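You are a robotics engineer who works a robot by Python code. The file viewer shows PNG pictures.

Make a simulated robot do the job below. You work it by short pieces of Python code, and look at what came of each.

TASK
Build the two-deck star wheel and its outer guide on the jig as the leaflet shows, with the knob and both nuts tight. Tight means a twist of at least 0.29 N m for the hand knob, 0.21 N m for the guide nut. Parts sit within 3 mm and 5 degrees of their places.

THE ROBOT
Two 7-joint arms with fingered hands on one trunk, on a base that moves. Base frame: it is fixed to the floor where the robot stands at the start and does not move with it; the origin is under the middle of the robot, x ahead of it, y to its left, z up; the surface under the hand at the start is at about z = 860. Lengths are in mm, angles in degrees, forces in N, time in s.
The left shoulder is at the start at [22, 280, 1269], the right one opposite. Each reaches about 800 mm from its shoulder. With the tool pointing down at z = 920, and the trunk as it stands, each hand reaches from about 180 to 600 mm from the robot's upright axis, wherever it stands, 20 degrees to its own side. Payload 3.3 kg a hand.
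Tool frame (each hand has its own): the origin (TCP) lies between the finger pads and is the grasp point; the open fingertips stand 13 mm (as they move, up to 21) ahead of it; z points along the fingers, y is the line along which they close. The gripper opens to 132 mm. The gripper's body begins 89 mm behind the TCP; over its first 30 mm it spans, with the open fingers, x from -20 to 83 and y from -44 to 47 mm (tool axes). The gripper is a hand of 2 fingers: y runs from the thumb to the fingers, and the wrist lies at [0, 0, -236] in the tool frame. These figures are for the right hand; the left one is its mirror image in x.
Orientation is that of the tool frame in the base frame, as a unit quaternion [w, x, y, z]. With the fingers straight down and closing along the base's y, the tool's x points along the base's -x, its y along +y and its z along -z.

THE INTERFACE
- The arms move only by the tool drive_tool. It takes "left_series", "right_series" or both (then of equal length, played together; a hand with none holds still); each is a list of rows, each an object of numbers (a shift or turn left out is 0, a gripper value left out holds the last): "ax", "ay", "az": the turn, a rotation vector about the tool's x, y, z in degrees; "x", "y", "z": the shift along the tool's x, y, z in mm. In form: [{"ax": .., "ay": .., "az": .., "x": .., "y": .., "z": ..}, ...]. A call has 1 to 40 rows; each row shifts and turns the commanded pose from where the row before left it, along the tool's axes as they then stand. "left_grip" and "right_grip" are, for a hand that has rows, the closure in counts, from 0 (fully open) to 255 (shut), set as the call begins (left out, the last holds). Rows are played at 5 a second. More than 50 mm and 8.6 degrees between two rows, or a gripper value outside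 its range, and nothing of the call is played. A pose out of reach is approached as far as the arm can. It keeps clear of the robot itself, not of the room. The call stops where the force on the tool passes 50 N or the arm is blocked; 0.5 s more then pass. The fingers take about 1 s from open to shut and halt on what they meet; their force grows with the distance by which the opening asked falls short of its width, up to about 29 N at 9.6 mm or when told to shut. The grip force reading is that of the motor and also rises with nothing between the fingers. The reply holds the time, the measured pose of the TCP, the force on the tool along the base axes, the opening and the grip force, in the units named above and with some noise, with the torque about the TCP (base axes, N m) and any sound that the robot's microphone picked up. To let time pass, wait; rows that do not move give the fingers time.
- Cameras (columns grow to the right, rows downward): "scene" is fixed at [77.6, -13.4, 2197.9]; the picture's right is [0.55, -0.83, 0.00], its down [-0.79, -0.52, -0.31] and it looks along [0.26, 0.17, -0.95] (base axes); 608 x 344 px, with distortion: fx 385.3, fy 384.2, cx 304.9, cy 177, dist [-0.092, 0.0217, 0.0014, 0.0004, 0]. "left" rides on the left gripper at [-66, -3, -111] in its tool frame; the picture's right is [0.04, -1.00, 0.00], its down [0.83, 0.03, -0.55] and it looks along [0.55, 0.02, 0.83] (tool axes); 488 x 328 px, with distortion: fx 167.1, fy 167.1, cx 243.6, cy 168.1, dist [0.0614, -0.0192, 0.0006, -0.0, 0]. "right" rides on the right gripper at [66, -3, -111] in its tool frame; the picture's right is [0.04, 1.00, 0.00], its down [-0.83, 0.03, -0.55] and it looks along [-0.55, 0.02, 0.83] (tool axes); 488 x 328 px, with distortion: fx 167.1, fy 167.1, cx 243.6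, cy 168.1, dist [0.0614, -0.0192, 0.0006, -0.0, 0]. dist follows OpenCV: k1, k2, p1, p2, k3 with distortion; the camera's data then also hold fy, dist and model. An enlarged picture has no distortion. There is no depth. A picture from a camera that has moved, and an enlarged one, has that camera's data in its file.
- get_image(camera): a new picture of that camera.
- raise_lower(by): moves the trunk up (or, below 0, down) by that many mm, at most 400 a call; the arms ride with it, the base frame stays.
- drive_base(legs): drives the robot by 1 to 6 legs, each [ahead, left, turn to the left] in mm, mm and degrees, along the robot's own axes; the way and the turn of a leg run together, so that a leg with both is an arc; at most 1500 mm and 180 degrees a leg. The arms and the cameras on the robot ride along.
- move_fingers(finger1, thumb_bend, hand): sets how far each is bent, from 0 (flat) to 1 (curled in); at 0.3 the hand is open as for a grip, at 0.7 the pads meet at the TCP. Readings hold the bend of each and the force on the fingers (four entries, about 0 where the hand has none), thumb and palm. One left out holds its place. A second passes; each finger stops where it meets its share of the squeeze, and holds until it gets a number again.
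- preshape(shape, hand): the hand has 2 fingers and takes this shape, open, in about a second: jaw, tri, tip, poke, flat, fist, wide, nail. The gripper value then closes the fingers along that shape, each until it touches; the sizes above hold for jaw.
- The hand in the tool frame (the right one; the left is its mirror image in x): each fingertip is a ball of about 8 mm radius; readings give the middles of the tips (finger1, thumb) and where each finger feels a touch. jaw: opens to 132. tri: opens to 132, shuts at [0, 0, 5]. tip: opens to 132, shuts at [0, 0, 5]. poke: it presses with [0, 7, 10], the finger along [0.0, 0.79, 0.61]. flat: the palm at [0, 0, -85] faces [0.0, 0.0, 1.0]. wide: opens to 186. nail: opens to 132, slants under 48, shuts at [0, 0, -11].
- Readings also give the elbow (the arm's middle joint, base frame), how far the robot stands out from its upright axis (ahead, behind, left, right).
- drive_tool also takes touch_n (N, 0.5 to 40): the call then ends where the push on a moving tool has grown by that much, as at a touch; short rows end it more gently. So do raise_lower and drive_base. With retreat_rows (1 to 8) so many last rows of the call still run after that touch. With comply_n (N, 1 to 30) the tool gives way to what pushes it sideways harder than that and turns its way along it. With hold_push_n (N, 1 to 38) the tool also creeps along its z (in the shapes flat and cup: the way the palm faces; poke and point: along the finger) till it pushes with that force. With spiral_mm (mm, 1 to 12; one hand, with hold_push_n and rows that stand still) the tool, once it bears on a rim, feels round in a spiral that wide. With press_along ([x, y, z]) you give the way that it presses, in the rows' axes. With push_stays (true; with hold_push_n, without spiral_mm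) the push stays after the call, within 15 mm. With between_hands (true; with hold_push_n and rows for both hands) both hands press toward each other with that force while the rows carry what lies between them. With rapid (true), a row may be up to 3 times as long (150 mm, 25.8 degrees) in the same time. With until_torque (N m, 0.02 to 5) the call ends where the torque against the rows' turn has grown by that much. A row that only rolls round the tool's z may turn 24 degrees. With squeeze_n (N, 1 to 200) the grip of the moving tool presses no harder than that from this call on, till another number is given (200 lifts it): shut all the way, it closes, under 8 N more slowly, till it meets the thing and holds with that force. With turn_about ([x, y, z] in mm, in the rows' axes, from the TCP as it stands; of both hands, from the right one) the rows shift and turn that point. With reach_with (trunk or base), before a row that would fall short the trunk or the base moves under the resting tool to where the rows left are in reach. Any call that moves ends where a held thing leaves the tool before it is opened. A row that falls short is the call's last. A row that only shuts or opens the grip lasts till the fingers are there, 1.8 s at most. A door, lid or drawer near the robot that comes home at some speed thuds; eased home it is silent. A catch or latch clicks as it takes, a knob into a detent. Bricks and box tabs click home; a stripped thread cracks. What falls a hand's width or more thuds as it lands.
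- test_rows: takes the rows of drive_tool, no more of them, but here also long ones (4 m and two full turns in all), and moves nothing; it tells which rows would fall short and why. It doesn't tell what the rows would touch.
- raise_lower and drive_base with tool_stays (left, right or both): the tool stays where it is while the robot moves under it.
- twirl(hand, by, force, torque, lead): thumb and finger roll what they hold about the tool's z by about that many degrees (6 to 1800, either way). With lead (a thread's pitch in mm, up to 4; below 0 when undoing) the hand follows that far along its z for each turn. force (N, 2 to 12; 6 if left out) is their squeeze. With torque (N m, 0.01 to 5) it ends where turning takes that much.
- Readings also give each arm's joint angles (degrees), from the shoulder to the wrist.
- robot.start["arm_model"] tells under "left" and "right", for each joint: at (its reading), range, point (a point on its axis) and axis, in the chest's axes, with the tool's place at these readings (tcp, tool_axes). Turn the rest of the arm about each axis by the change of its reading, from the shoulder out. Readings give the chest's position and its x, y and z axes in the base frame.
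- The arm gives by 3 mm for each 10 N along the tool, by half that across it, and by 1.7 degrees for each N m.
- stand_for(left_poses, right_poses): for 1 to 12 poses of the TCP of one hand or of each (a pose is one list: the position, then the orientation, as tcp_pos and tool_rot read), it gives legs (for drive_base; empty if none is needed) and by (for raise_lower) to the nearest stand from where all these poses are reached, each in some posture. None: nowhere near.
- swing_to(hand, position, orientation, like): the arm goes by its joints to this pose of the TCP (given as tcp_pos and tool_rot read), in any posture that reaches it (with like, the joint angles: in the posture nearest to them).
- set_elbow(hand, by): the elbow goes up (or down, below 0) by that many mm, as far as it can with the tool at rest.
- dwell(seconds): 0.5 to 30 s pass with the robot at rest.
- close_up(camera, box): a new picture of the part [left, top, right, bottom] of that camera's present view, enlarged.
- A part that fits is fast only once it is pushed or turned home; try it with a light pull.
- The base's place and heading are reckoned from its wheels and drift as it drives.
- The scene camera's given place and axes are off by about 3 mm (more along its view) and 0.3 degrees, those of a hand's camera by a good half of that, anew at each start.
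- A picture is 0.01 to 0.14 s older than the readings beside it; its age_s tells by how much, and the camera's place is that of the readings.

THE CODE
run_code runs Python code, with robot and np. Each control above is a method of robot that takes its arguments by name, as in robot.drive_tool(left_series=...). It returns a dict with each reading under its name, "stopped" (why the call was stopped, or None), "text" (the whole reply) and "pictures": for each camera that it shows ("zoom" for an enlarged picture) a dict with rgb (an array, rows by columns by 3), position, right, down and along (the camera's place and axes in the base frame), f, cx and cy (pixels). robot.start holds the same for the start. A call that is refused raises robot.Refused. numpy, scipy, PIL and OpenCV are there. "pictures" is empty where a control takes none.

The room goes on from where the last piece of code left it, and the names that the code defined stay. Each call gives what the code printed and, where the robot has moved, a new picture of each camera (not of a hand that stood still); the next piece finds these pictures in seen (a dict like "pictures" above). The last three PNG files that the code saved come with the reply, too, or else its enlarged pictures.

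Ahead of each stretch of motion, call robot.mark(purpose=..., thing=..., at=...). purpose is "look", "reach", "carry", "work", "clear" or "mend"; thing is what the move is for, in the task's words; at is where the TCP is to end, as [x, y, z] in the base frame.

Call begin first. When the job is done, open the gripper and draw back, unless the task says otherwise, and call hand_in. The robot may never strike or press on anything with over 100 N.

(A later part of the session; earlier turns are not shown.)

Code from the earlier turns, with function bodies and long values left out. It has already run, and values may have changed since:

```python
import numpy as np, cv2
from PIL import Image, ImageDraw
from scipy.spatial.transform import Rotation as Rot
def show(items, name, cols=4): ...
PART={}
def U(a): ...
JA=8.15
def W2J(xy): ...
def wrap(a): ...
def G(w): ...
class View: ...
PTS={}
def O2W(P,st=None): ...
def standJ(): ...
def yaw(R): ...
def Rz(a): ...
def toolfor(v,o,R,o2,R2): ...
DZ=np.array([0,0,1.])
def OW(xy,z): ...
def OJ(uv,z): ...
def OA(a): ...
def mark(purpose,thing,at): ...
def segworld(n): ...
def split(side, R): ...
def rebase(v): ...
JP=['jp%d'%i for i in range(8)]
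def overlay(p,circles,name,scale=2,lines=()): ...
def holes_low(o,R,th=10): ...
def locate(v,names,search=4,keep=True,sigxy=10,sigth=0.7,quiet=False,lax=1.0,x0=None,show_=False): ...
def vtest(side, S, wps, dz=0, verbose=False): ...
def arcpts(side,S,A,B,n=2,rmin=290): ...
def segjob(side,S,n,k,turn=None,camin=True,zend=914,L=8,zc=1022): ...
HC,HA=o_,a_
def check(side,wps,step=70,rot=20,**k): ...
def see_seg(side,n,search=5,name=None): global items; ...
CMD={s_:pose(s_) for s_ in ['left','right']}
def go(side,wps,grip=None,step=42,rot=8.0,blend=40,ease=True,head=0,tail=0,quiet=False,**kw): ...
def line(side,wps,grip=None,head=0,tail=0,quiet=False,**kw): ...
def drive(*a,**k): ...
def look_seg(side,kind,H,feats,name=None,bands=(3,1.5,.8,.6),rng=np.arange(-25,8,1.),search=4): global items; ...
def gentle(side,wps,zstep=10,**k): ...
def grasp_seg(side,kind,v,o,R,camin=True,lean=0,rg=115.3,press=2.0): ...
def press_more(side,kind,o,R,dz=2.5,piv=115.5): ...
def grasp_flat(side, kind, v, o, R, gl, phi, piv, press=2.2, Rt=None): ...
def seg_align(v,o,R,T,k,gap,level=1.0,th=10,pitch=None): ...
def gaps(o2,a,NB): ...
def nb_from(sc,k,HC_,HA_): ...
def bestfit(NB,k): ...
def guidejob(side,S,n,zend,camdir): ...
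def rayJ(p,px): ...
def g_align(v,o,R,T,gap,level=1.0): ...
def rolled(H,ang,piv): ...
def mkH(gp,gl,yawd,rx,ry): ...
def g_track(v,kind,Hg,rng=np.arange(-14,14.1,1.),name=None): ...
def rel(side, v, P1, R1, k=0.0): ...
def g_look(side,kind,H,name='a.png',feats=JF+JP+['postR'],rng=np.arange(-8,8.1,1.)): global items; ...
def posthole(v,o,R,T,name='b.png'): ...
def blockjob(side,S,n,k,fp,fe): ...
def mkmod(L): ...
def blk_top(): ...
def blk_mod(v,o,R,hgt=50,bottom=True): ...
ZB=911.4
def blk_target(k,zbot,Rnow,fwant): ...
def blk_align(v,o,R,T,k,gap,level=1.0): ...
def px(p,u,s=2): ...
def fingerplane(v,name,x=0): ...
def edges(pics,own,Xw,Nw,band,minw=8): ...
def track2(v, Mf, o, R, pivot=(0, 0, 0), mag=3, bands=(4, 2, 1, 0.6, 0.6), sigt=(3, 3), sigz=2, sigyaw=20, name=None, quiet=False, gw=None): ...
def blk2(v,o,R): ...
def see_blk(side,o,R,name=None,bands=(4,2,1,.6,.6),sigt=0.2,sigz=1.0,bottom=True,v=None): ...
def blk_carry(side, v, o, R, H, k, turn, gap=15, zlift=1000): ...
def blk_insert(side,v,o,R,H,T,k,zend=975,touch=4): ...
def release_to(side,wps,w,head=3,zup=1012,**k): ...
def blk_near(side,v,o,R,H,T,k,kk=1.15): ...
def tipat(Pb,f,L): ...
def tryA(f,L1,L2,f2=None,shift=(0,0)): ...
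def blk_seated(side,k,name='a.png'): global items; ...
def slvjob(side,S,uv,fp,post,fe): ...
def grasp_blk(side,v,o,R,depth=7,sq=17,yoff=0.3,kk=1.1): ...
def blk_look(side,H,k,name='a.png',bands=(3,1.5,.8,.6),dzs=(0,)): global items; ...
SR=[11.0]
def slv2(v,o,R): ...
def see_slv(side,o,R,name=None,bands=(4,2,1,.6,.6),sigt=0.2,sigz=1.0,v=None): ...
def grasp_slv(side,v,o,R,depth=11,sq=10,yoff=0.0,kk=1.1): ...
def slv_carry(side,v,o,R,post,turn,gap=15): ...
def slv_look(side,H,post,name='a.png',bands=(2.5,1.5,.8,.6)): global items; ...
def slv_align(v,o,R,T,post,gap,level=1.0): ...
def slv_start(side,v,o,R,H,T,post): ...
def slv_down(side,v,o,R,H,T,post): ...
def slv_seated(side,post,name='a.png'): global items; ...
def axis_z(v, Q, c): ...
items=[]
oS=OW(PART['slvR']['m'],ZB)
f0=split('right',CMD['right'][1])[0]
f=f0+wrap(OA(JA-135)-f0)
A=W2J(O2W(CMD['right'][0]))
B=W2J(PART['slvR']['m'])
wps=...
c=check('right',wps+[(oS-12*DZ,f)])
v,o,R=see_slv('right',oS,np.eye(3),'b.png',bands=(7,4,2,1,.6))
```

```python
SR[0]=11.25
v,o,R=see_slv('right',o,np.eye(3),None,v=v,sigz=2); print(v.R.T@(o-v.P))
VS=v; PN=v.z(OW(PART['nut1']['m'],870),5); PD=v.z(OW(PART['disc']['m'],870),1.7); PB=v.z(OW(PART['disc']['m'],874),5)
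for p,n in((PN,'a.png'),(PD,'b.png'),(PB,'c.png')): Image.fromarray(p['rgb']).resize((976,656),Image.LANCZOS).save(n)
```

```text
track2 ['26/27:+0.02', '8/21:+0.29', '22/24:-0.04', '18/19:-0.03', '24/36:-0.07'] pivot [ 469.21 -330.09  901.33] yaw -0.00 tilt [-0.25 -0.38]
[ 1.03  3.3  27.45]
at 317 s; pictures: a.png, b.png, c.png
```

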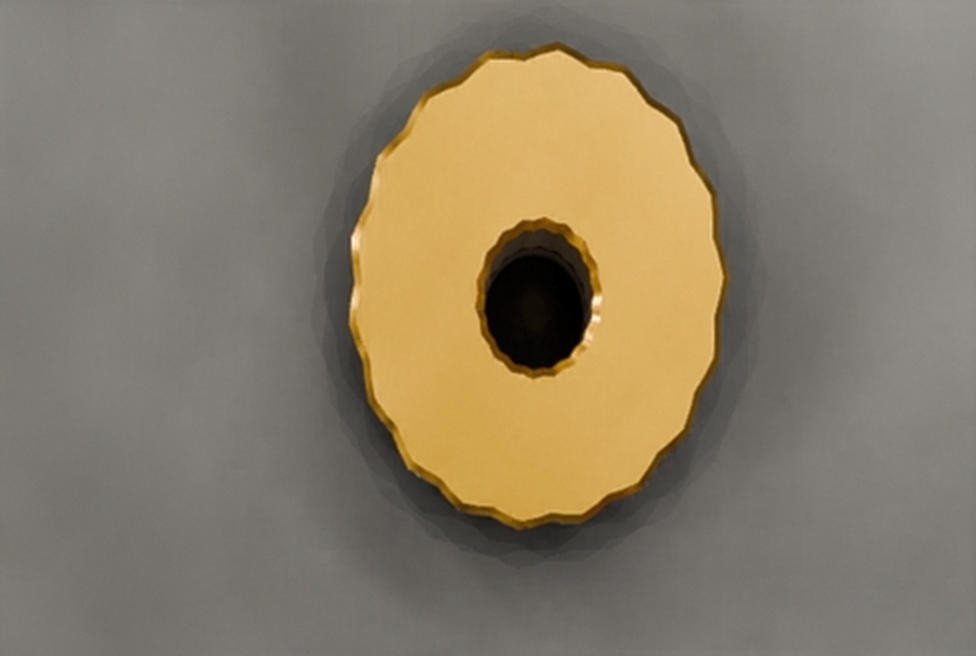

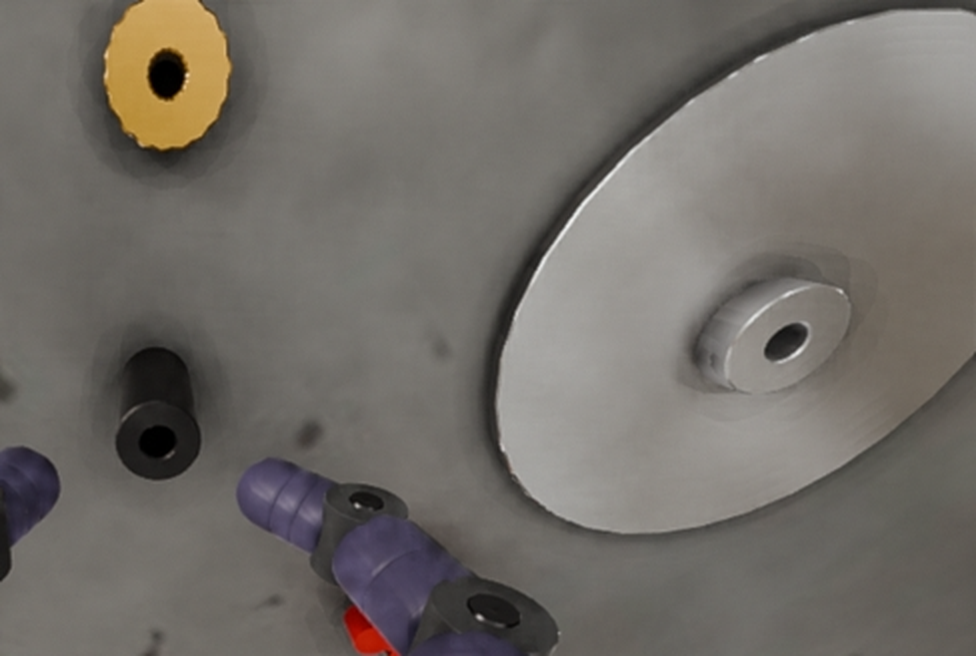

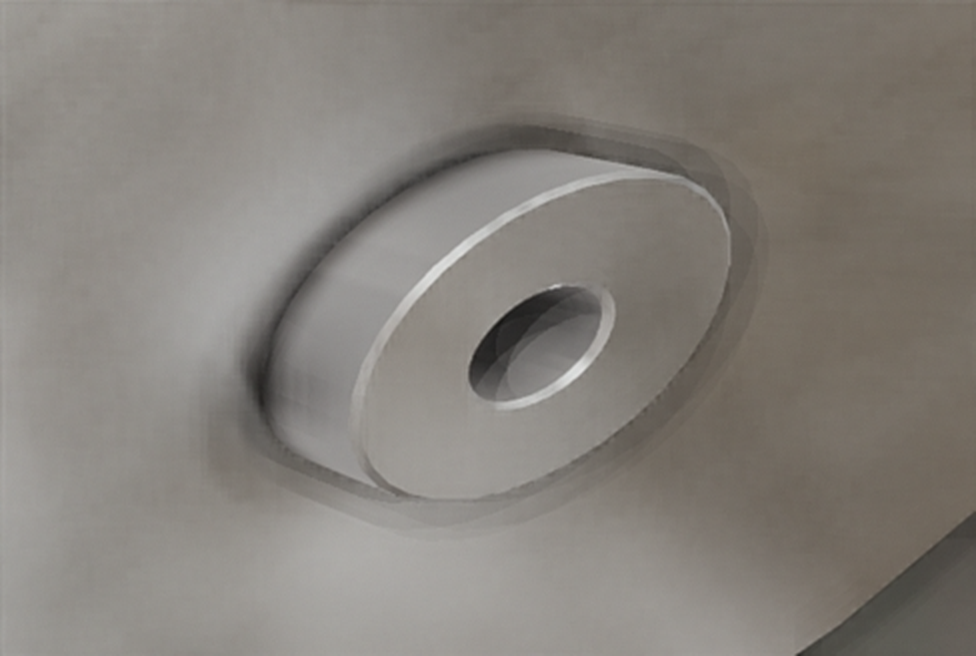

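```python
v,o,R,H=grasp_slv('right',v,o,R,yoff=0.3)
```

```text
track2 ['27/27:+0.05', '2/21:+0.33', '20/24:+0.03', '19/19:-0.01', '32/36:+0.01'] pivot [ 469.   -329.23  900.62] yaw -0.00 tilt [-0.33 -0.33]
sleeve in tool [-0.5 -1.8  4.9]
t320.2 right [ 468.2 -330.8  901.4] phi -126.15 tilt [0.05 0.15] F [0.1, -0.6, 0.1] T [0.02, 0.0, 0.04] w 18.4 g 9.6 
    J [98.7, 132.7, -140.5, 109.1, -48.7, -18.7, -27.1] tips [[0.5, 17.0, 5.3], [0.9, -15.3, 3.9]] stop: None {}
    err [-1.14 -1.04 -1.07] fingers [8.3 8.3] [-0.1, -0.02, 0.04] []
[[0.7, 12.4, 4.9], [-0.2, -9.5, 4.3]]
track2 ['25/27:-0.01', '14/21:+0.12', '21/24:+0.03', '18/19:-0.02', '26/36:+0.02'] pivot [ 466.68 -330.25  901.16] yaw -0.00 tilt [-1.28  0.04]
in hand [0.18 1.43 3.71] [0.58 1.11]
at 320 s; pictures: scene, right, a.png
```

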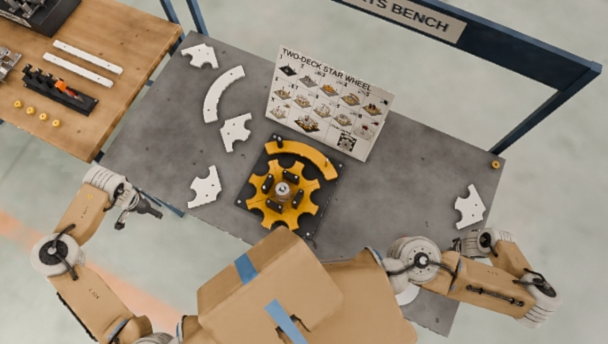

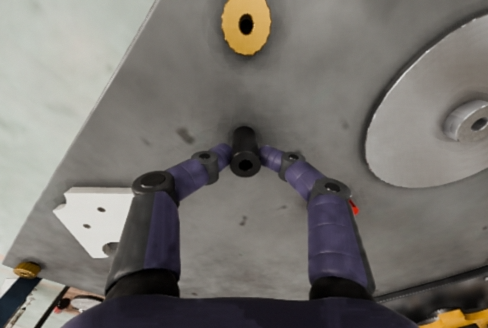

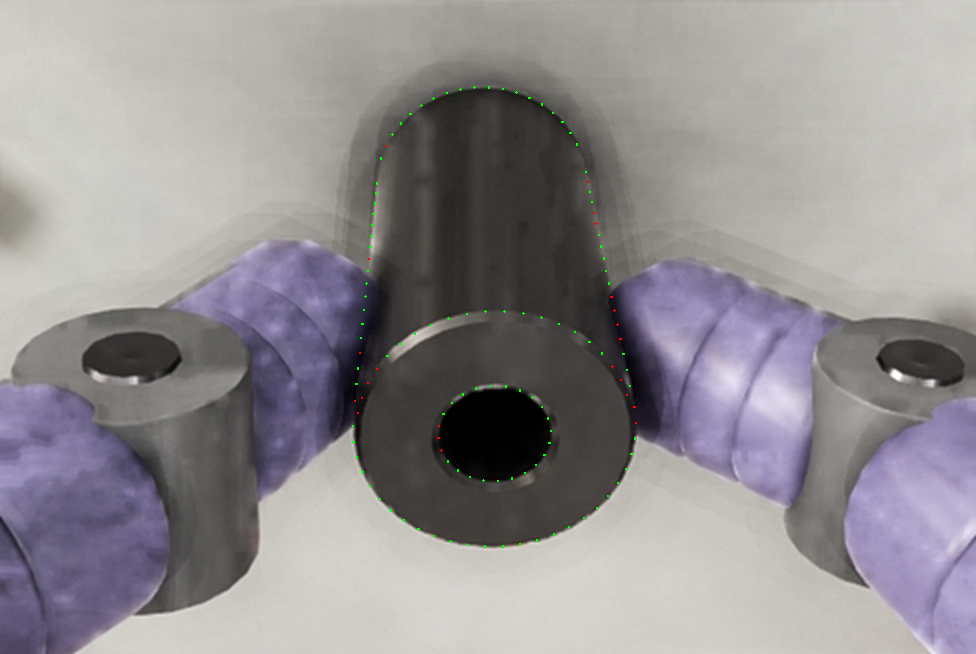

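```python
mark('carry','sleeve',OW(PTS['colR'][:2],950))
r=slv_carry('right',v,o,R,'colR',25); assert r['stopped'] is None
v,o,R,H,T=slv_look('right',H,'colR'); P1,R1,d=slv_align(v,o,R,T,'colR',3)
```

```text
(True, 'every row is in reach', 10) turn 24.997071477287932 [-1.11  0.58]
t325.5 right [ 505.4  186.2 1030.7] phi -101.44 tilt [-0.84 -0.24] F [-0.1, -0.4, -0.5] T [-0.01, 0.01, 0.0] w 17.4 g 9.9 
    J [95.3, 29.8, -112.2, 82.6, -70.9, 7.7, 29.3] tips [[0.5, 17.0, 5.3], [-0.5, -15.3, 4.1]] stop: None {}
    err [ 1.06  2.41 -1.78] fingers [8.9 8.8]  []
track2 ['21/27:-0.02', '14/21:+0.05', '22/24:-0.02', '19/19:-0.02', '24/36:+0.02'] pivot [ 503.55  186.75 1028.14] yaw 24.78 tilt [0.41 0.53]
in hand [-0.02  1.5   5.73] [-0.23  0.51]
located b3:0.14 b4:0.09 stud:0.20 jp0:0.21 jp2:0.11 jp4:0.04 jp5:0.07 jp6:0.10 jp7:0.03 jp3:0.04 shift [ 0.51  0.28  0.71 -0.02 -0.08 -0.15]
hole - post [-0.13  2.26 10.63] tilt [0.41 0.53]
at 325 s; pictures: scene, right, a.png
```

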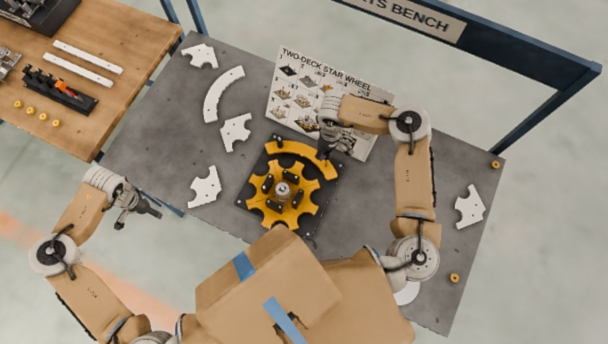

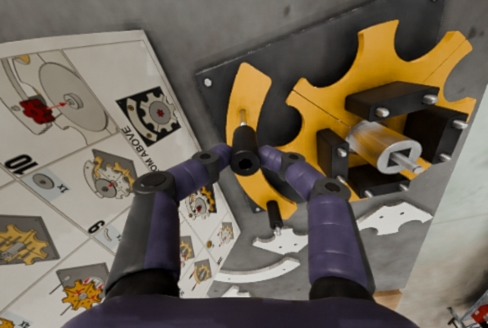

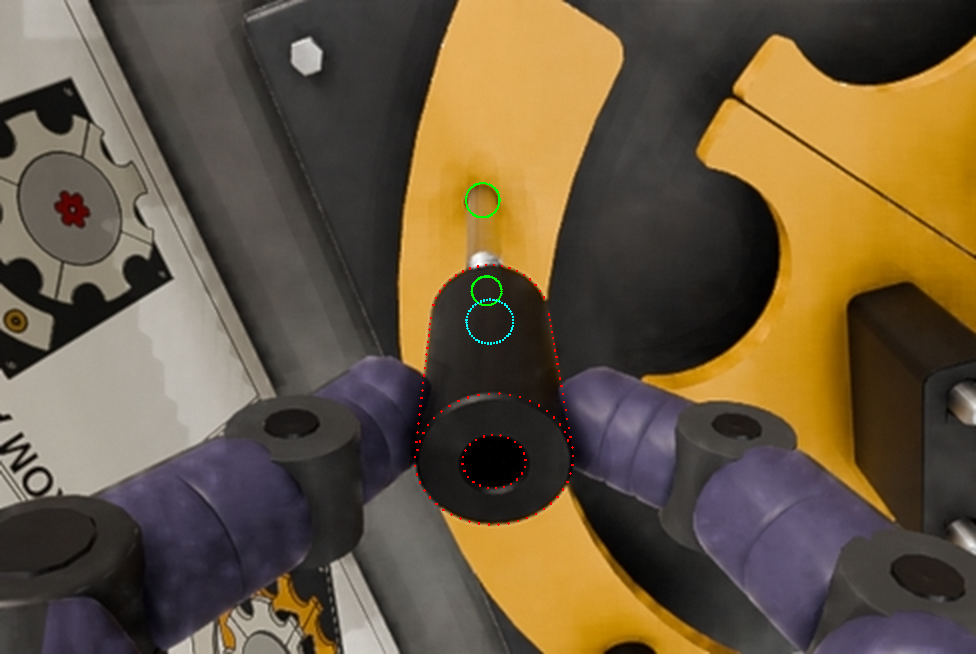

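```python
v,o,R,H,T,d=slv_start('right',v,o,R,H,T,'colR')
```

```text
hole - post [-0.13  2.26 10.63] tilt [0.41 0.53]
t326.9 right [ 503.4  184.2 1023.1] phi -101.28 tilt [-0.59 -0.19] F [-0.3, -0.3, -0.5] T [0.02, 0.0, -0.03] w 17.4 g 10.1 
    J [94.3, 30.1, -112.3, 83.4, -70.1, 6.3, 29.7] tips [[0.5, 17.0, 5.3], [-0.5, -15.3, 4.1]] stop: None {}
    err [-1.52  0.42  0.37] fingers [8.8 8.7]  []
track2 ['22/27:-0.02', '10/21:+0.05', '21/24:+0.01', '19/19:-0.01', '21/36:+0.05'] pivot [ 501.43  183.81 1019.72] yaw 24.89 tilt [0.19 0.53]
in hand [-0.04  1.47  5.81] [-0.31  0.46]
located b3:0.14 stud:0.24 jp0:0.09 jp2:0.18 jp4:0.07 jp5:0.06 jp6:0.11 jp7:0.05 b4:0.23 jp3:0.11 shift [-0.54 -0.16  0.76 -0.07 -0.05 -0.08]
hole - post [-1.03 -0.2   2.17] tilt [0.19 0.53]
t328.2 right [ 505.1  182.3 1012.6] phi -101.29 tilt [-0.44  0.53] F [-0.5, 0.6, -0.3] T [0.01, 0.0, -0.02] w 17.4 g 10.3 
    J [92.9, 30.7, -112.5, 83.4, -68.5, 4.8, 29.3] tips [[0.5, 17.0, 5.3], [-0.5, -15.3, 4.1]] stop: None {}
    err [ 0.94 -1.05  2.71] fingers [8.8 8.8]  []
track2 ['22/27:-0.02', '9/21:+0.06', '20/24:+0.01', '19/19:-0.02', '23/36:+0.01'] pivot [ 503.29  182.59 1009.41] yaw 24.90 tilt [ 0.02 -0.12]
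in hand [-0.04  1.5   5.81] [-0.3   0.52]
located b3:0.08 b4:0.11 stud:0.17 jp0:0.05 jp2:0.19 jp6:0.19 jp7:0.05 jp3:0.03 jp4:0.14 shift [-0.24 -0.13  0.97 -0.05 -0.07  0.  ]
hole - post [ 0.64 -1.05 -8.36] tilt [ 0.02 -0.12]
at 328 s; pictures: scene, right, a.png
```

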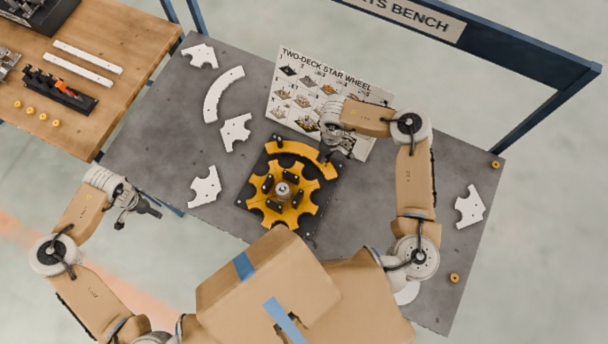

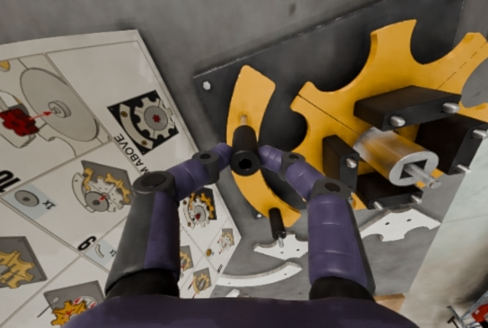

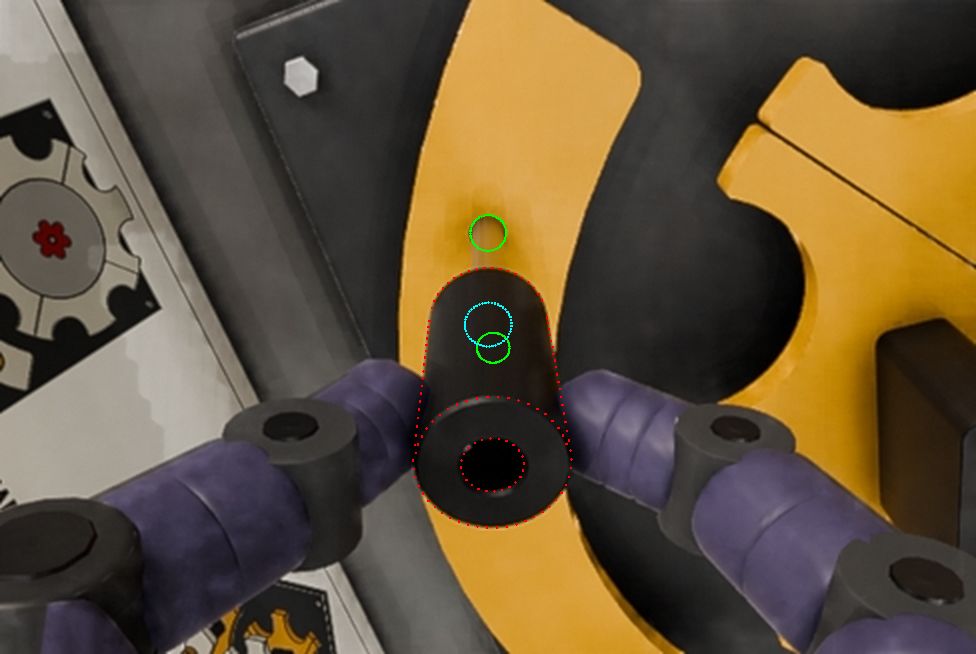

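```python
v,o,R,H,T=slv_down('right',v,o,R,H,T,'colR')
```

```text
down 59.04253005260318 [-0.61  1.09]
t331.7 right [504.4 183.9 953.8] phi -101.20 tilt [-0.44  0.53] F [0.6, -1.3, -0.1] T [-0.03, 0.04, 0.0] w 17.5 g 9.9 
    J [84.6, 27.3, -115.2, 74.9, -61.3, 2.4, 25.4] tips [[0.5, 17.0, 5.3], [-0.5, -15.3, 4.1]] stop: stopped in row 15 (right hand): the force on the tool changed by as much as was asked; the commanded pose now lies on the row's line, as far along as the tool got {}
    err [0.32 0.4  0.  ] fingers [9.1 9.7]  []
track2 ['19/27:-0.02', '9/21:+0.20', '14/24:-0.02', '19/19:-0.01', '29/36:+0.02'] pivot [502.72 183.84 950.82] yaw 24.95 tilt [-0.45 -0.65]
in hand [0.16 1.75 5.83] [0.32 0.85]
located b3:0.20 b4:0.05 postR:0.16 jp0:0.09 jp7:0.14 shift [ 0.11  0.05  0.35  0.08 -0.02 -0.04]
top over its seat [-0.31 -0.21  1.07]
at 332 s; pictures: scene, right, a.png
```

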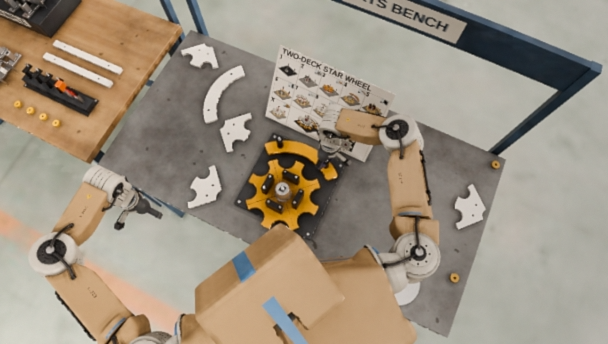

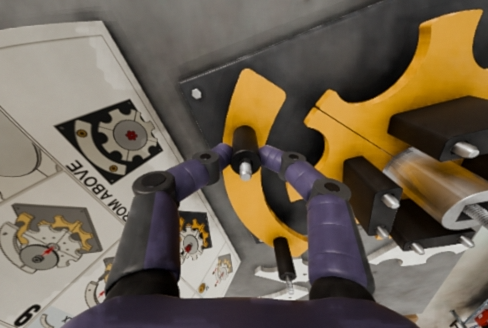

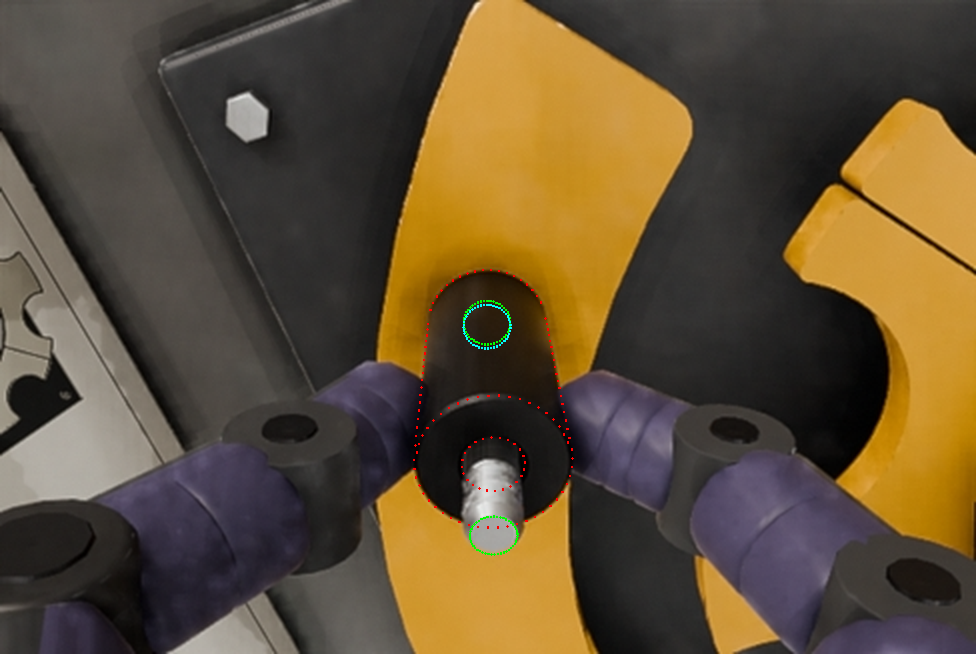

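```python
Pc,Rc=CMD['right']; mark('clear','sleeve',np.r_[Pc[:2],1000]); f0=split('right',Rc)[0]
r=line('right',[(Pc+8*DZ,Rc,1),(Pc+32*DZ,Rc,1),(Pc+48*DZ,Rc,1)],grip=G(38),head=2)
v=View('right'); items=[]; T,dy=locate(v,['b1','b2','b3','b4','stud','postR']+JP,search=3); c=T(np.r_[PTS['colR'][:2],961.4])
v,o,R=see_slv('right',c,np.eye(3),'a.png',sigt=.1,sigz=.3,v=v); print(o-c,axis_z(v,o,c[:2]))
o,R=segworld('wR'); gp=o+R@[115.3,0,0]; f=f0+wrap(yaw(R)+180-f0)
mark('reach','white segment',gp+3*DZ)
wps=[(np.r_[Pc[:2],1012]+[0,-30,0],f0),(OJ((215,-420),975),f0+(f-f0)*.7),(gp+[0,0,62],f),(gp+[0,0,33],f)]
ck=check('right',wps+[(gp-3*DZ,f)]); print(ck,f-f0); assert ck[0]
r=go('right',wps,grip=G(59),squeeze_n=200)
v,o,R=see_seg('right','wR',search=8,name='b.png'); print(v.R.T@(o+R@[115.3,0,0]-v.P))
```

```text
t334.0 right [ 505.2  183.3 1002.2] phi -101.20 tilt [-0.33  0.76] F [-0.6, -1.0, 0.3] T [0.01, 0.01, 0.02] w 37.5 g 0.0 
    J [90.5, 30.2, -112.4, 81.7, -67.2, 3.5, 28.2] tips [[0.1, 27.5, 5.2], [-0.5, -26.9, 4.9]] stop: None {}
    err [ 0.77 -0.3   0.52] fingers [0.  0.1]  []
located b3:0.05 b4:0.12 stud:0.13 jp0:0.09 jp2:0.09 jp3:0.11 jp6:0.10 jp7:0.04 jp4:0.12 shift [ 0.34 -0.24  0.58  0.02 -0.11 -0.01]
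track2 ['27/27:+0.03', '5/21:+0.38', '18/24:-0.08', '19/19:-0.02', '36/36:+0.06'] pivot [503.26 183.87 950.29] yaw -0.00 tilt [-0.06 -0.11]
[-0.    0.2   0.32] (np.float64(962.7586155187804), np.float64(0.027606139024063708))
(True, 'every row is in reach', 9) 21.159799152913706
t338.1 right [ 668.2 -288.6  903.9] phi -80.10 tilt [-0.13 -0.34] F [0.5, 0.3, -0.3] T [-0.02, 0.0, 0.0] w 58.6 g 0.2 
    J [70.9, 86.3, -130.9, 68.4, -31.8, 17.2, -52.7] tips [[-0.1, 36.9, 4.5], [0.1, -38.1, 4.9]] stop: None {}
    err [ 0.3   0.19 -0.42] fingers [0.1 0. ]  []
located wRa:0.01 wRb:0.01 shift [-0.12 -0.89 -0.22  0.    0.    0.01]
track: inliers ['71/72', '68/68', '45/48', '5/16'] rms 0.039 off [ 0.01 -0.   -0.   -0.01] pivot [ 667.8  -289.5   870.93] yaw 99.94 tilt [-0.06 -0.1 ]
[ 0.73  0.11 32.86]
at 338 s; pictures: scene, right, a.png, b.png
```

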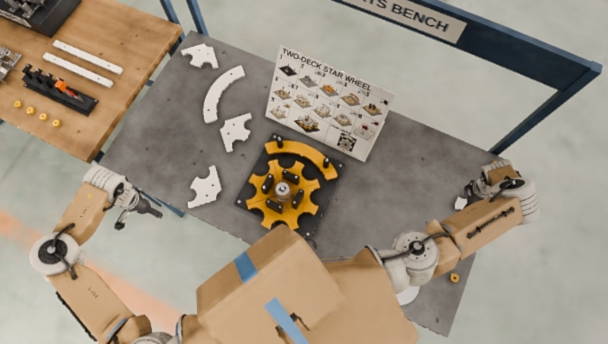

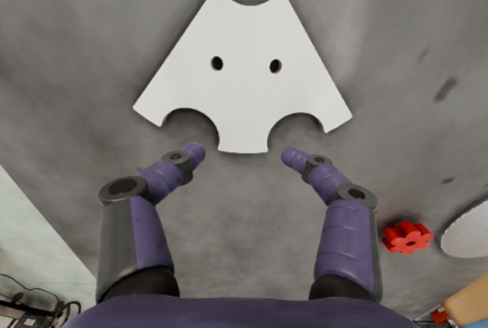

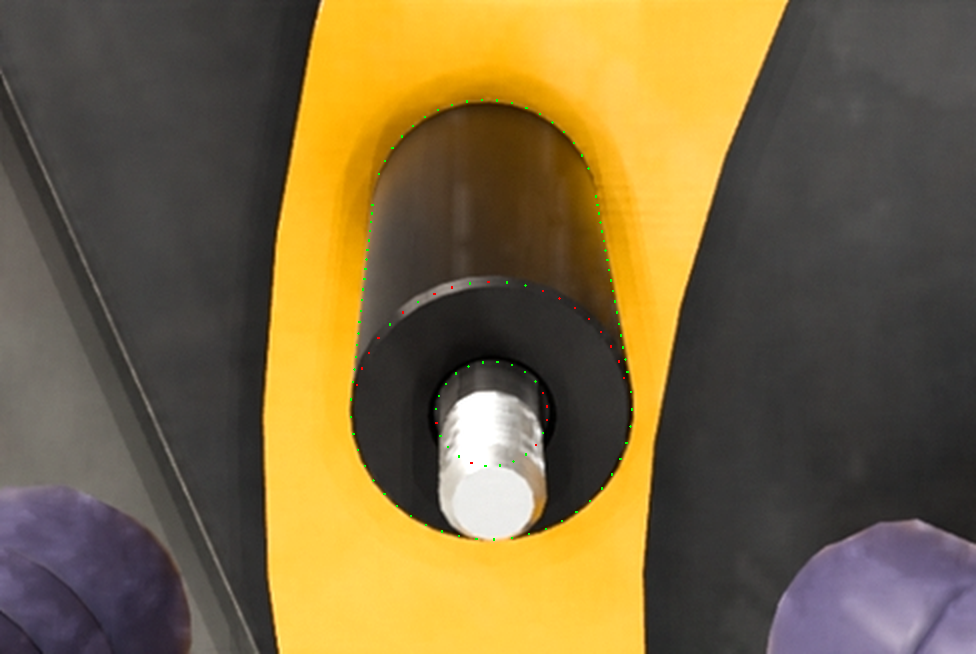

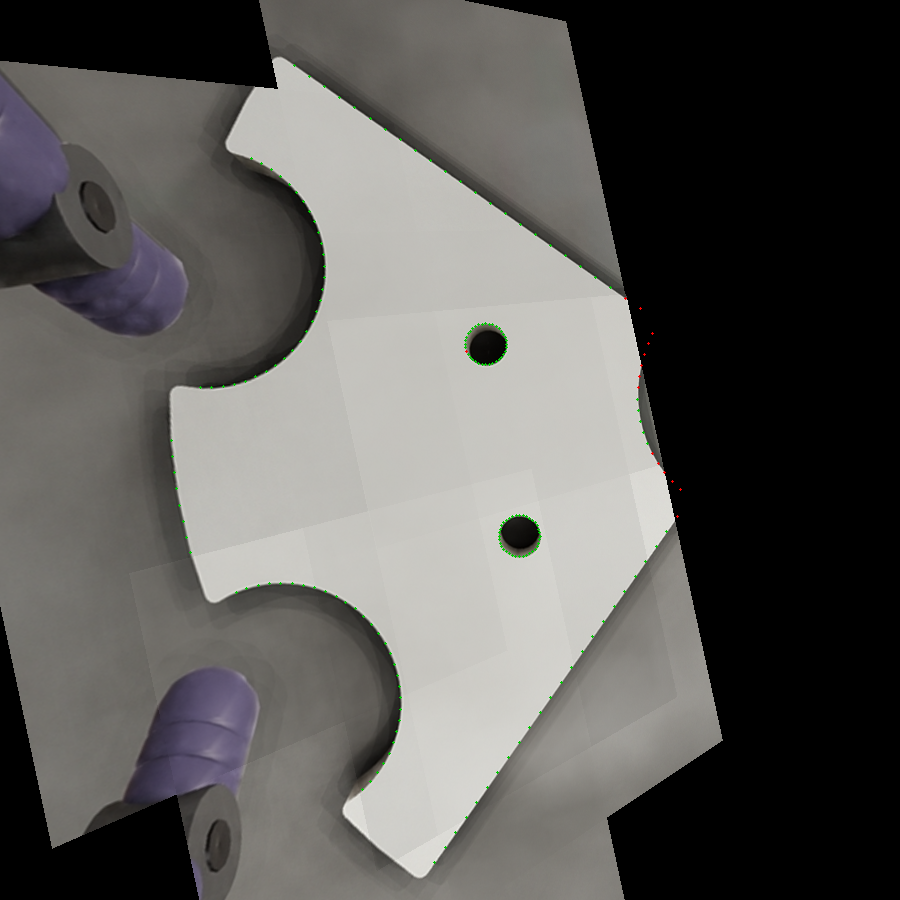

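```python
gl=np.array([115.0,0,0])
v,o,R,H=grasp_flat('right','w',v,o,R,gl,yaw(R)+180,(115.5,0,0))
```

```text
t340.6 right [ 669.1 -289.4  874.5] phi -80.18 tilt [-0.19  0.31] F [0.4, -0.8, 0.3] T [0.04, 0.07, 0.02] w 58.6 g 0.0 
    J [55.3, 81.1, -124.1, 62.6, -22.6, 20.7, -47.9] tips [[-0.1, 36.9, 4.5], [0.1, -38.1, 4.9]] stop: stopped in row 9 (right hand): the force on the tool changed by as much as was asked; the commanded pose now lies on the row's line, as far along as the tool got {}
    err [0. 0. 0.] fingers [0.5 0. ]  []
track: inliers ['68/72', '68/68', '40/48', '0/16'] rms 0.042 off [-0.01 -0.   -0.02  0.  ] pivot [ 668.66 -289.02  871.55] yaw 99.82 tilt [ 0.03 -0.05]
grip point in tool [ 0.   -0.43  2.86]
t342.4 right [ 666.6 -290.1  873. ] phi -80.18 tilt [-0.19  0.31] F [0.2, 0.0, 3.1] T [0.0, 0.07, -0.02] w 40.2 g 29.1 
    J [54.9, 80.9, -124.1, 62.4, -22.1, 20.8, -47.7] tips [[1.0, 28.3, 3.8], [-0.3, -26.2, 4.4]] stop: None {}
    err [-2.13 -0.6  -0.17] fingers [29.8 28.3] [0.24, 0.27, 4.78] []
[[0.1, 24.4, 5.1], [0.0, -21.2, 4.0]]
track: inliers ['68/72', '59/68', '39/48', '0/16'] rms 0.042 off [-0.01  0.01 -0.04  0.  ] pivot [ 664.93 -289.88  871.65] yaw 100.51 tilt [-0.15 -0.27]
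grip point [0.3  1.9  1.56]
at 342 s; pictures: scene, right, 3446_zoom.png, 3447_zoom.png, 3448_zoom.png
```

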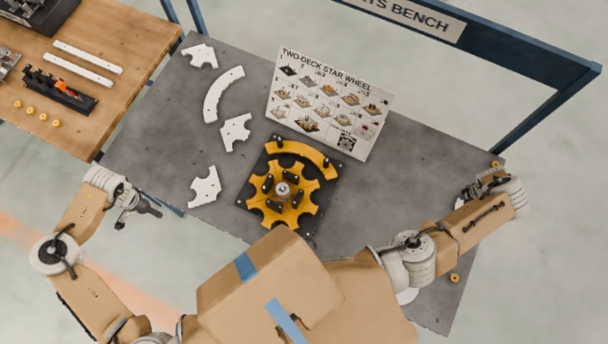

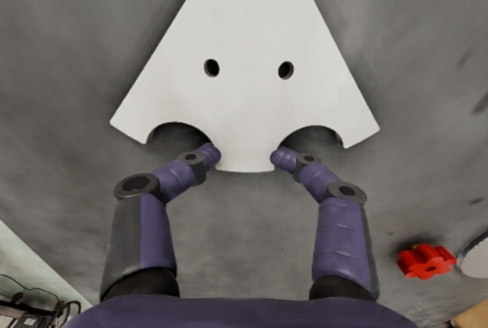

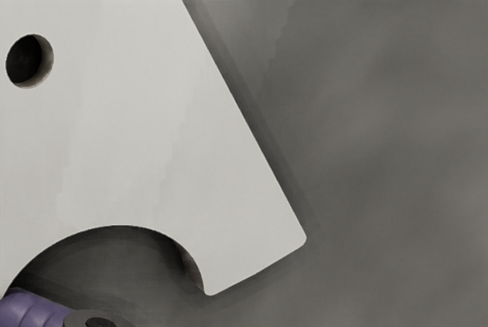

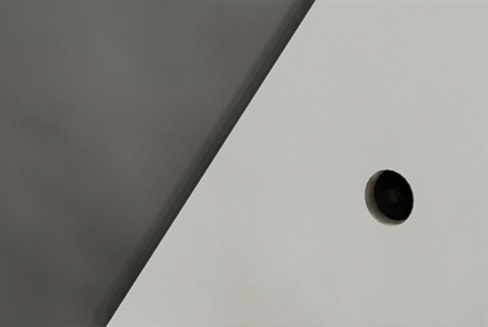

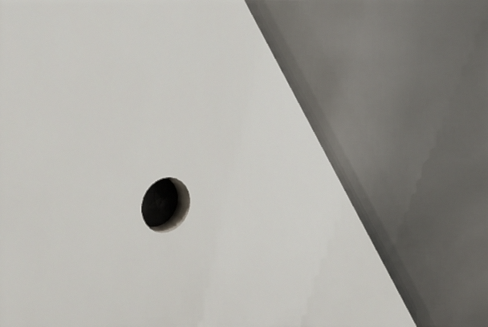

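```python
mark('carry','white segment',OW(HC+115.3*U(HA),974))
Pc,Rc=CMD['right']
r=line('right',[(Pc+3*DZ,Rc,1),(Pc+9*DZ,Rc,1),(Pc+19*DZ,Rc,1),(Pc+29*DZ,Rc,1),(Pc+35*DZ,Rc,1)],tail=2)
v,o,R,H,T=look_seg('right','w',H,None,name='a.png')
```

```text
t343.9 right [ 666.  -289.9  909.6] phi -80.18 tilt [-0.19  0.31] F [0.6, -0.2, -0.9] T [0.02, 0.04, 0.01] w 39.9 g 29.1 
    J [63.1, 88.4, -120.4, 69.8, -33.8, 16.5, -54.7] tips [[1.0, 28.3, 3.8], [-0.3, -26.2, 4.4]] stop: None {}
    err [-1.32 -0.2   1.4 ] fingers [26.8 26.6] [0.14, 0.17, -0.48] []
track: inliers ['70/72', '60/68', '41/48', '0/16'] rms 0.039 off [-0.02 -0.05 -0.02  0.  ] pivot [ 663.86 -289.84  907.18] yaw 100.59 tilt [ 0.67 -6.44]
   sag in hand [6.12 0.56] grip point [-0.11  1.89  1.64]
at 344 s; pictures: scene, right, a.png
```

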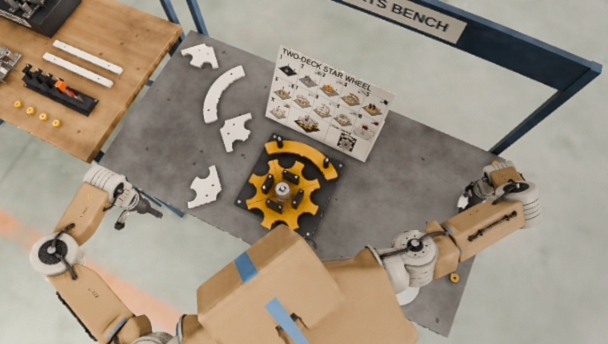

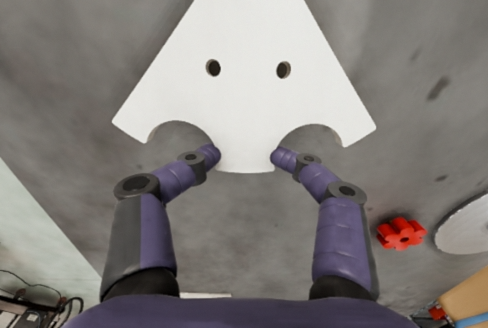

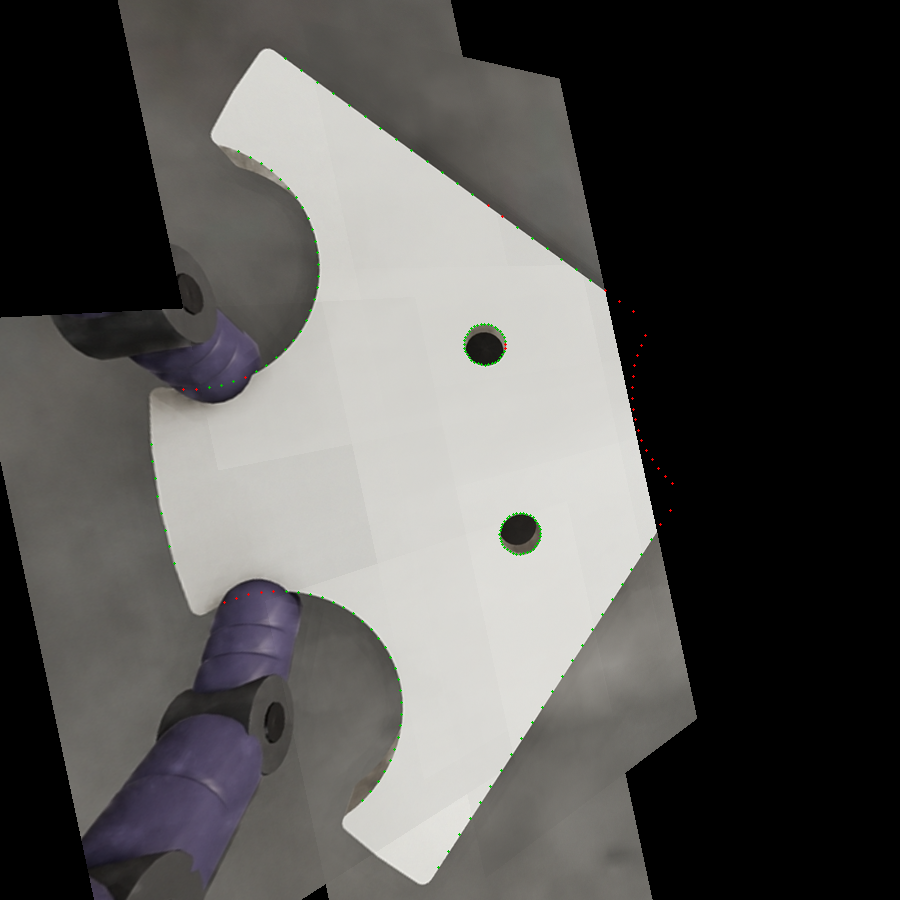

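```python
Pc,Rc=CMD['right']; f0,t0=split('right',Rc); turn=wrap(OA(HA)-yaw(R)); print(turn)
wps=[(OJ((225,-500),935),f0+turn*.26,(0,2)),(OJ((195,-400),975),f0+turn*.52,(0,4)),(OJ((165,-290),1015),f0+turn*.78,(0,6))]
ck=check('right',wps+[(OJ((125,-100),1035),f0+turn,(0,10)),(OJ((113,0),1020),f0+turn,(0,12)),(OJ((113,0),972),f0+turn,(0,16))]); print(ck); assert ck[0]
r=gentle('right',wps,zstep=10,step=24,rot=2.6); assert r['stopped'] is None
v,o,R,H,T=look_seg('right','w',H,None,name='a.png')
```

```text
-93.5151197653088
(True, 'every row is in reach', 10)
t350.7 right [ 543.5  -11.1 1012.1] phi -152.55 tilt [-5.18 -2.91] F [0.1, -0.1, -0.8] T [-0.01, -0.04, 0.01] w 39.9 g 28.9 
    J [90.2, 66.3, -108.4, 106.6, -74.7, 0.0, 67.2] tips [[1.0, 28.3, 3.8], [-0.3, -26.2, 4.4]] stop: None {}
    err [ 1.68 -0.19 -2.9 ] fingers [26.9 26.8]  []
track: inliers ['69/72', '58/68', '44/48', '8/16'] rms 0.038 off [-0.04 -0.04 -0.    0.  ] pivot [ 542.7    -9.66 1010.37] yaw 28.13 tilt [-5.41 -2.  ]
   sag in hand [11.67  0.53] grip point [0.01 1.95 1.72]
at 351 s; pictures: scene, right, a.png
```

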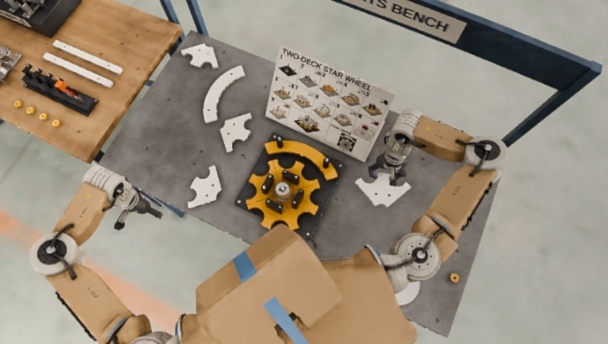

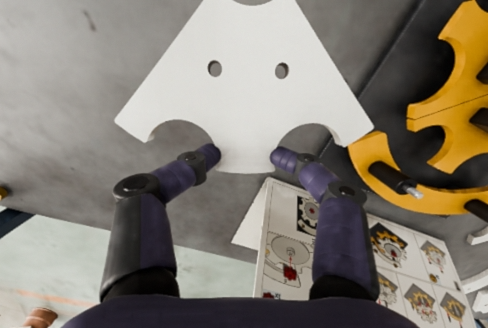

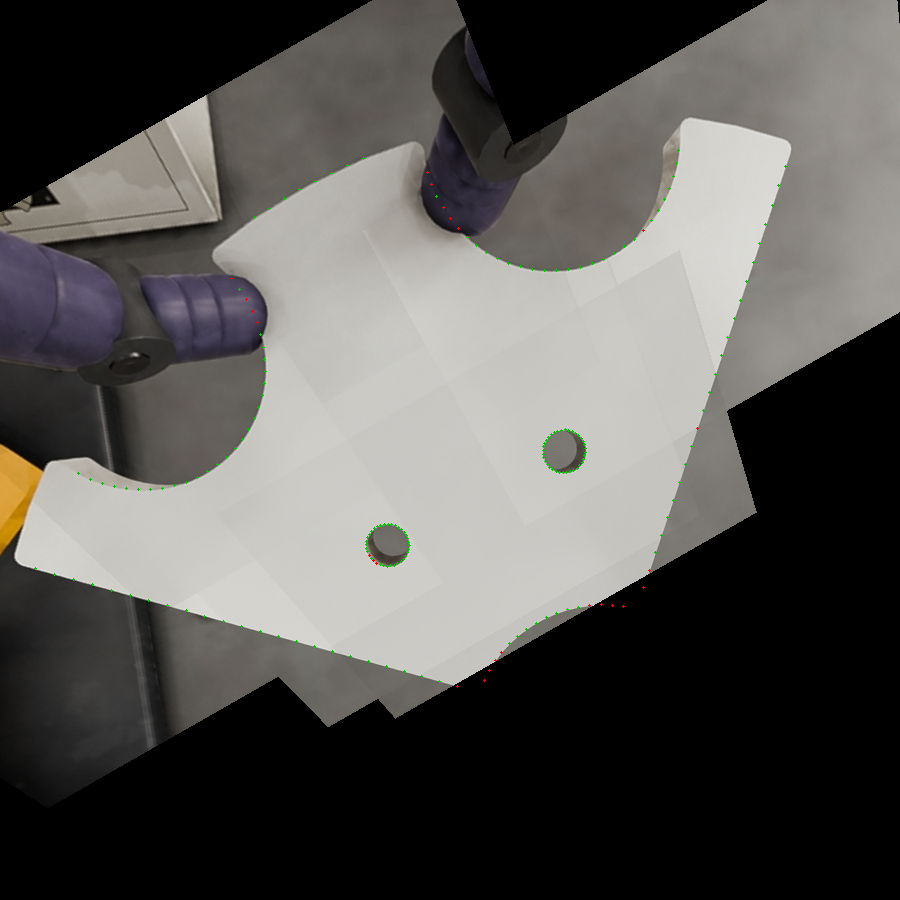

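```python
def wtarget(side,v,o,R,k,ztop,up=1.5,out=1.5):
    a=OA(HA+90*k); R2=Rz(a)@Rot.from_euler('y',up,degrees=True).as_matrix(); g2=OW(HC+(58.26+out)*U(HA+90*k),ztop)
    Ph,Rh=toolfor(v,o,R,g2-R2@[58.26,0,0],R2); fh,th=split(side,Rh); return Ph,fh,th
Ph,fh,th=wtarget('right',v,o,R,0,1000); f0,t0=split('right',CMD['right'][1]); fh=f0+wrap(fh-f0); print(Ph,fh-f0,th)
wps=[(OJ((140,-170),1020),f0+(fh-f0)*.6,t0+(th-t0)*.6),(OJ((124,-45),1018),fh,th),(Ph+4*DZ,fh,th),(Ph,fh,th)]
ck=check('right',wps+[(Ph-32*DZ,fh,th+[0,4])]); print(ck); assert ck[0]
r=gentle('right',wps,zstep=8,step=22,rot=2.4,blend=20); assert r['stopped'] is None
JF2=['b1','b2','b3','b4','stud','postR']
v,o,R,H,T=look_seg('right','w',H,JF2+JP,name='a.png',rng=np.arange(-10,6,1.)); P1,R1,d=seg_align(v,o,R,T,0,3.0)
```

```text
[ 449.96  262.16 1000.16] -20.84237529920847 [-0.51 13.17]
(True, 'every row is in reach', 5)
t355.4 right [450.9 263.3 998.7] phi -173.61 tilt [-12.94  -1.06] F [0.4, -0.3, -0.5] T [0.0, -0.03, 0.03] w 40.0 g 29.6 
    J [86.1, 7.1, -116.1, 41.6, -68.9, 29.9, 87.1] tips [[1.0, 28.3, 3.8], [-0.3, -26.2, 4.4]] stop: None {}
    err [ 0.94  1.14 -1.46] fingers [27.  26.8]  []
track: inliers ['71/72', '56/68', '45/48', '13/16'] rms 0.041 off [-0.02 -0.04 -0.02 -0.03] pivot [449.43 264.11 996.86] yaw 6.84 tilt [-2.27 -0.13]
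   sag in hand [15.44  0.42] grip point [0.03 1.74 1.79]
located jp2:0.02 jp7:0.02 jp0:0.03 shift [0.35 0.62 0.22 0.   0.01 0.12]
holes - pins [[1.48, -0.03, 14.46], [1.75, -0.01, 14.35]] turn 0.36 nose-down 2.3
at 355 s; pictures: scene, right, a.png
```

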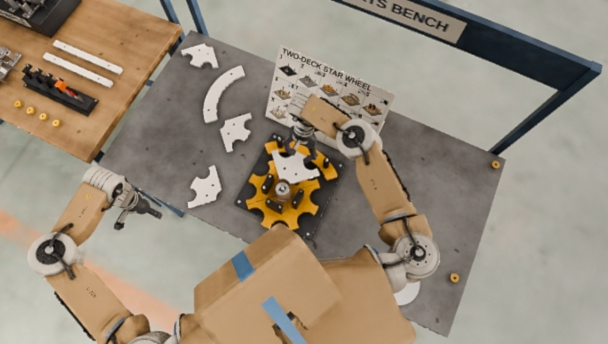

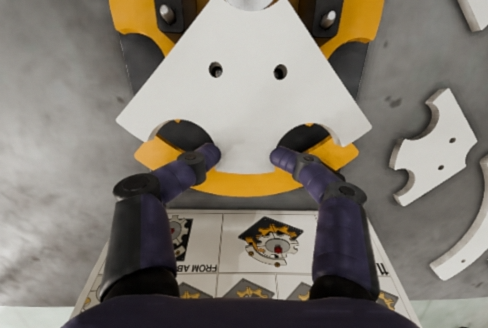

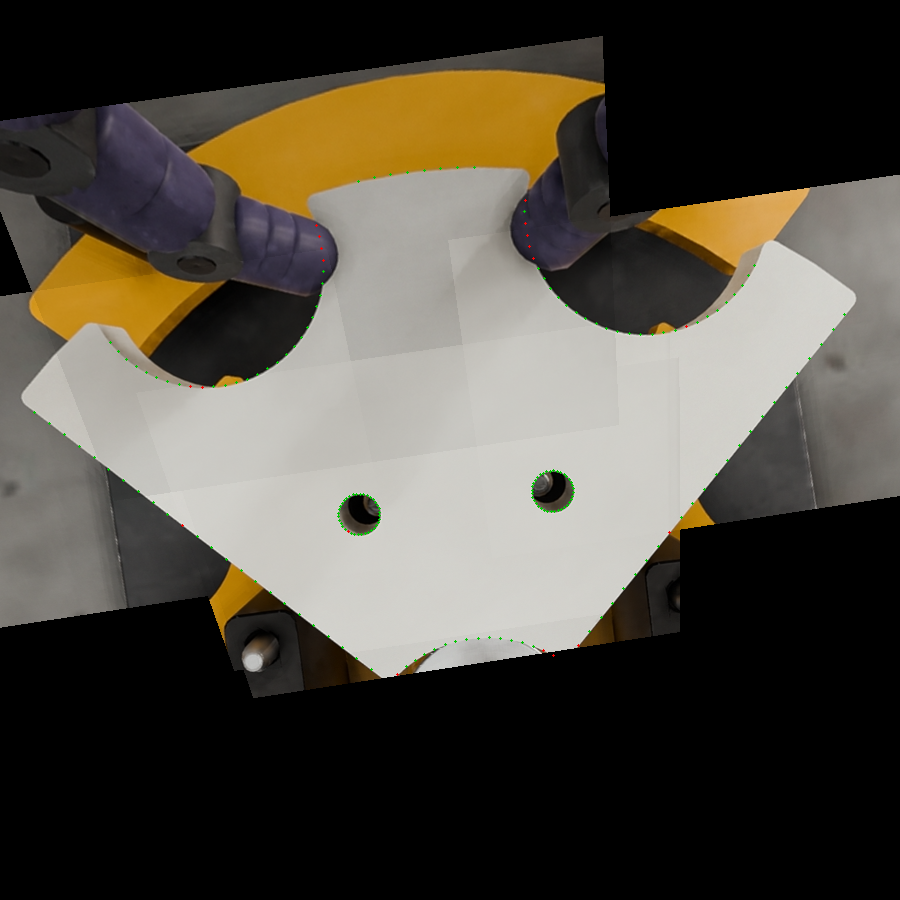

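```python
def w_near(side,v,o,R,H,T,k,gap=3.0,out=0.0,pitch=None,kk=1.0,name='a.png'):
    P1,R1,d=seg_align(v,o,R,T,k,gap,level=0,pitch=pitch); P1=P1+np.r_[out*U(yaw(R)),0]; Pn,Rn=rel(side,v,P1,R1,kk)
    r=line(side,[(Pn+3*DZ,Rn,2),(Pn,Rn,1)],tail=1)
    v,o,R,H,T=look_seg(side,'w',H,JF2+JP,rng=np.arange(-6,6,1.)); P1,R1,d=seg_align(v,o,R,T,k,2.0,level=0); wpic(v,o,R,T,k,name); return v,o,R,H,T,d
def wpic(v,o,R,T,k,name):
    p=v.z(o+R@[58.26,0,0],4); overlay(p,[(T(PTS['jp%d'%(2*k+i)]),2.5,(255,0,0)) for i in(0,1)]+[(h,4.47,(0,255,255)) for h in holes_low(o,R)],name)
v,o,R,H,T,d=w_near('right',v,o,R,H,T,0)
```

```text
holes - pins [[1.48, -0.03, 14.46], [1.75, -0.01, 14.35]] turn 0.36 nose-down 2.3
t356.5 right [447.9 263.4 987.6] phi -173.75 tilt [-13.15  -1.29] F [-0.4, -0.7, -1.2] T [0.0, -0.05, -0.02] w 40.0 g 28.9 
    J [84.6, 5.8, -117.4, 39.1, -67.6, 30.7, 86.6] tips [[1.0, 28.3, 3.8], [-0.3, -26.2, 4.4]] stop: None {}
    err [-0.51  0.6   0.41] fingers [27.  26.8]  []
track: inliers ['71/72', '58/68', '45/48', '13/16'] rms 0.032 off [-0.02 -0.05 -0.02 -0.  ] pivot [447.6  264.27 985.59] yaw 6.80 tilt [-2.08  0.01]
   sag in hand [15.37  0.42] grip point [0.01 1.71 1.77]
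located jp1:0.75! jp2:0.10 jp7:0.07 shift [ 0.12  0.18  0.72 -0.04  0.01  0.03]
holes - pins [[-0.14, 0.52, 2.9], [0.09, 0.54, 2.74]] turn 0.32 nose-down 2.1
at 356 s; pictures: scene, right, a.png
```

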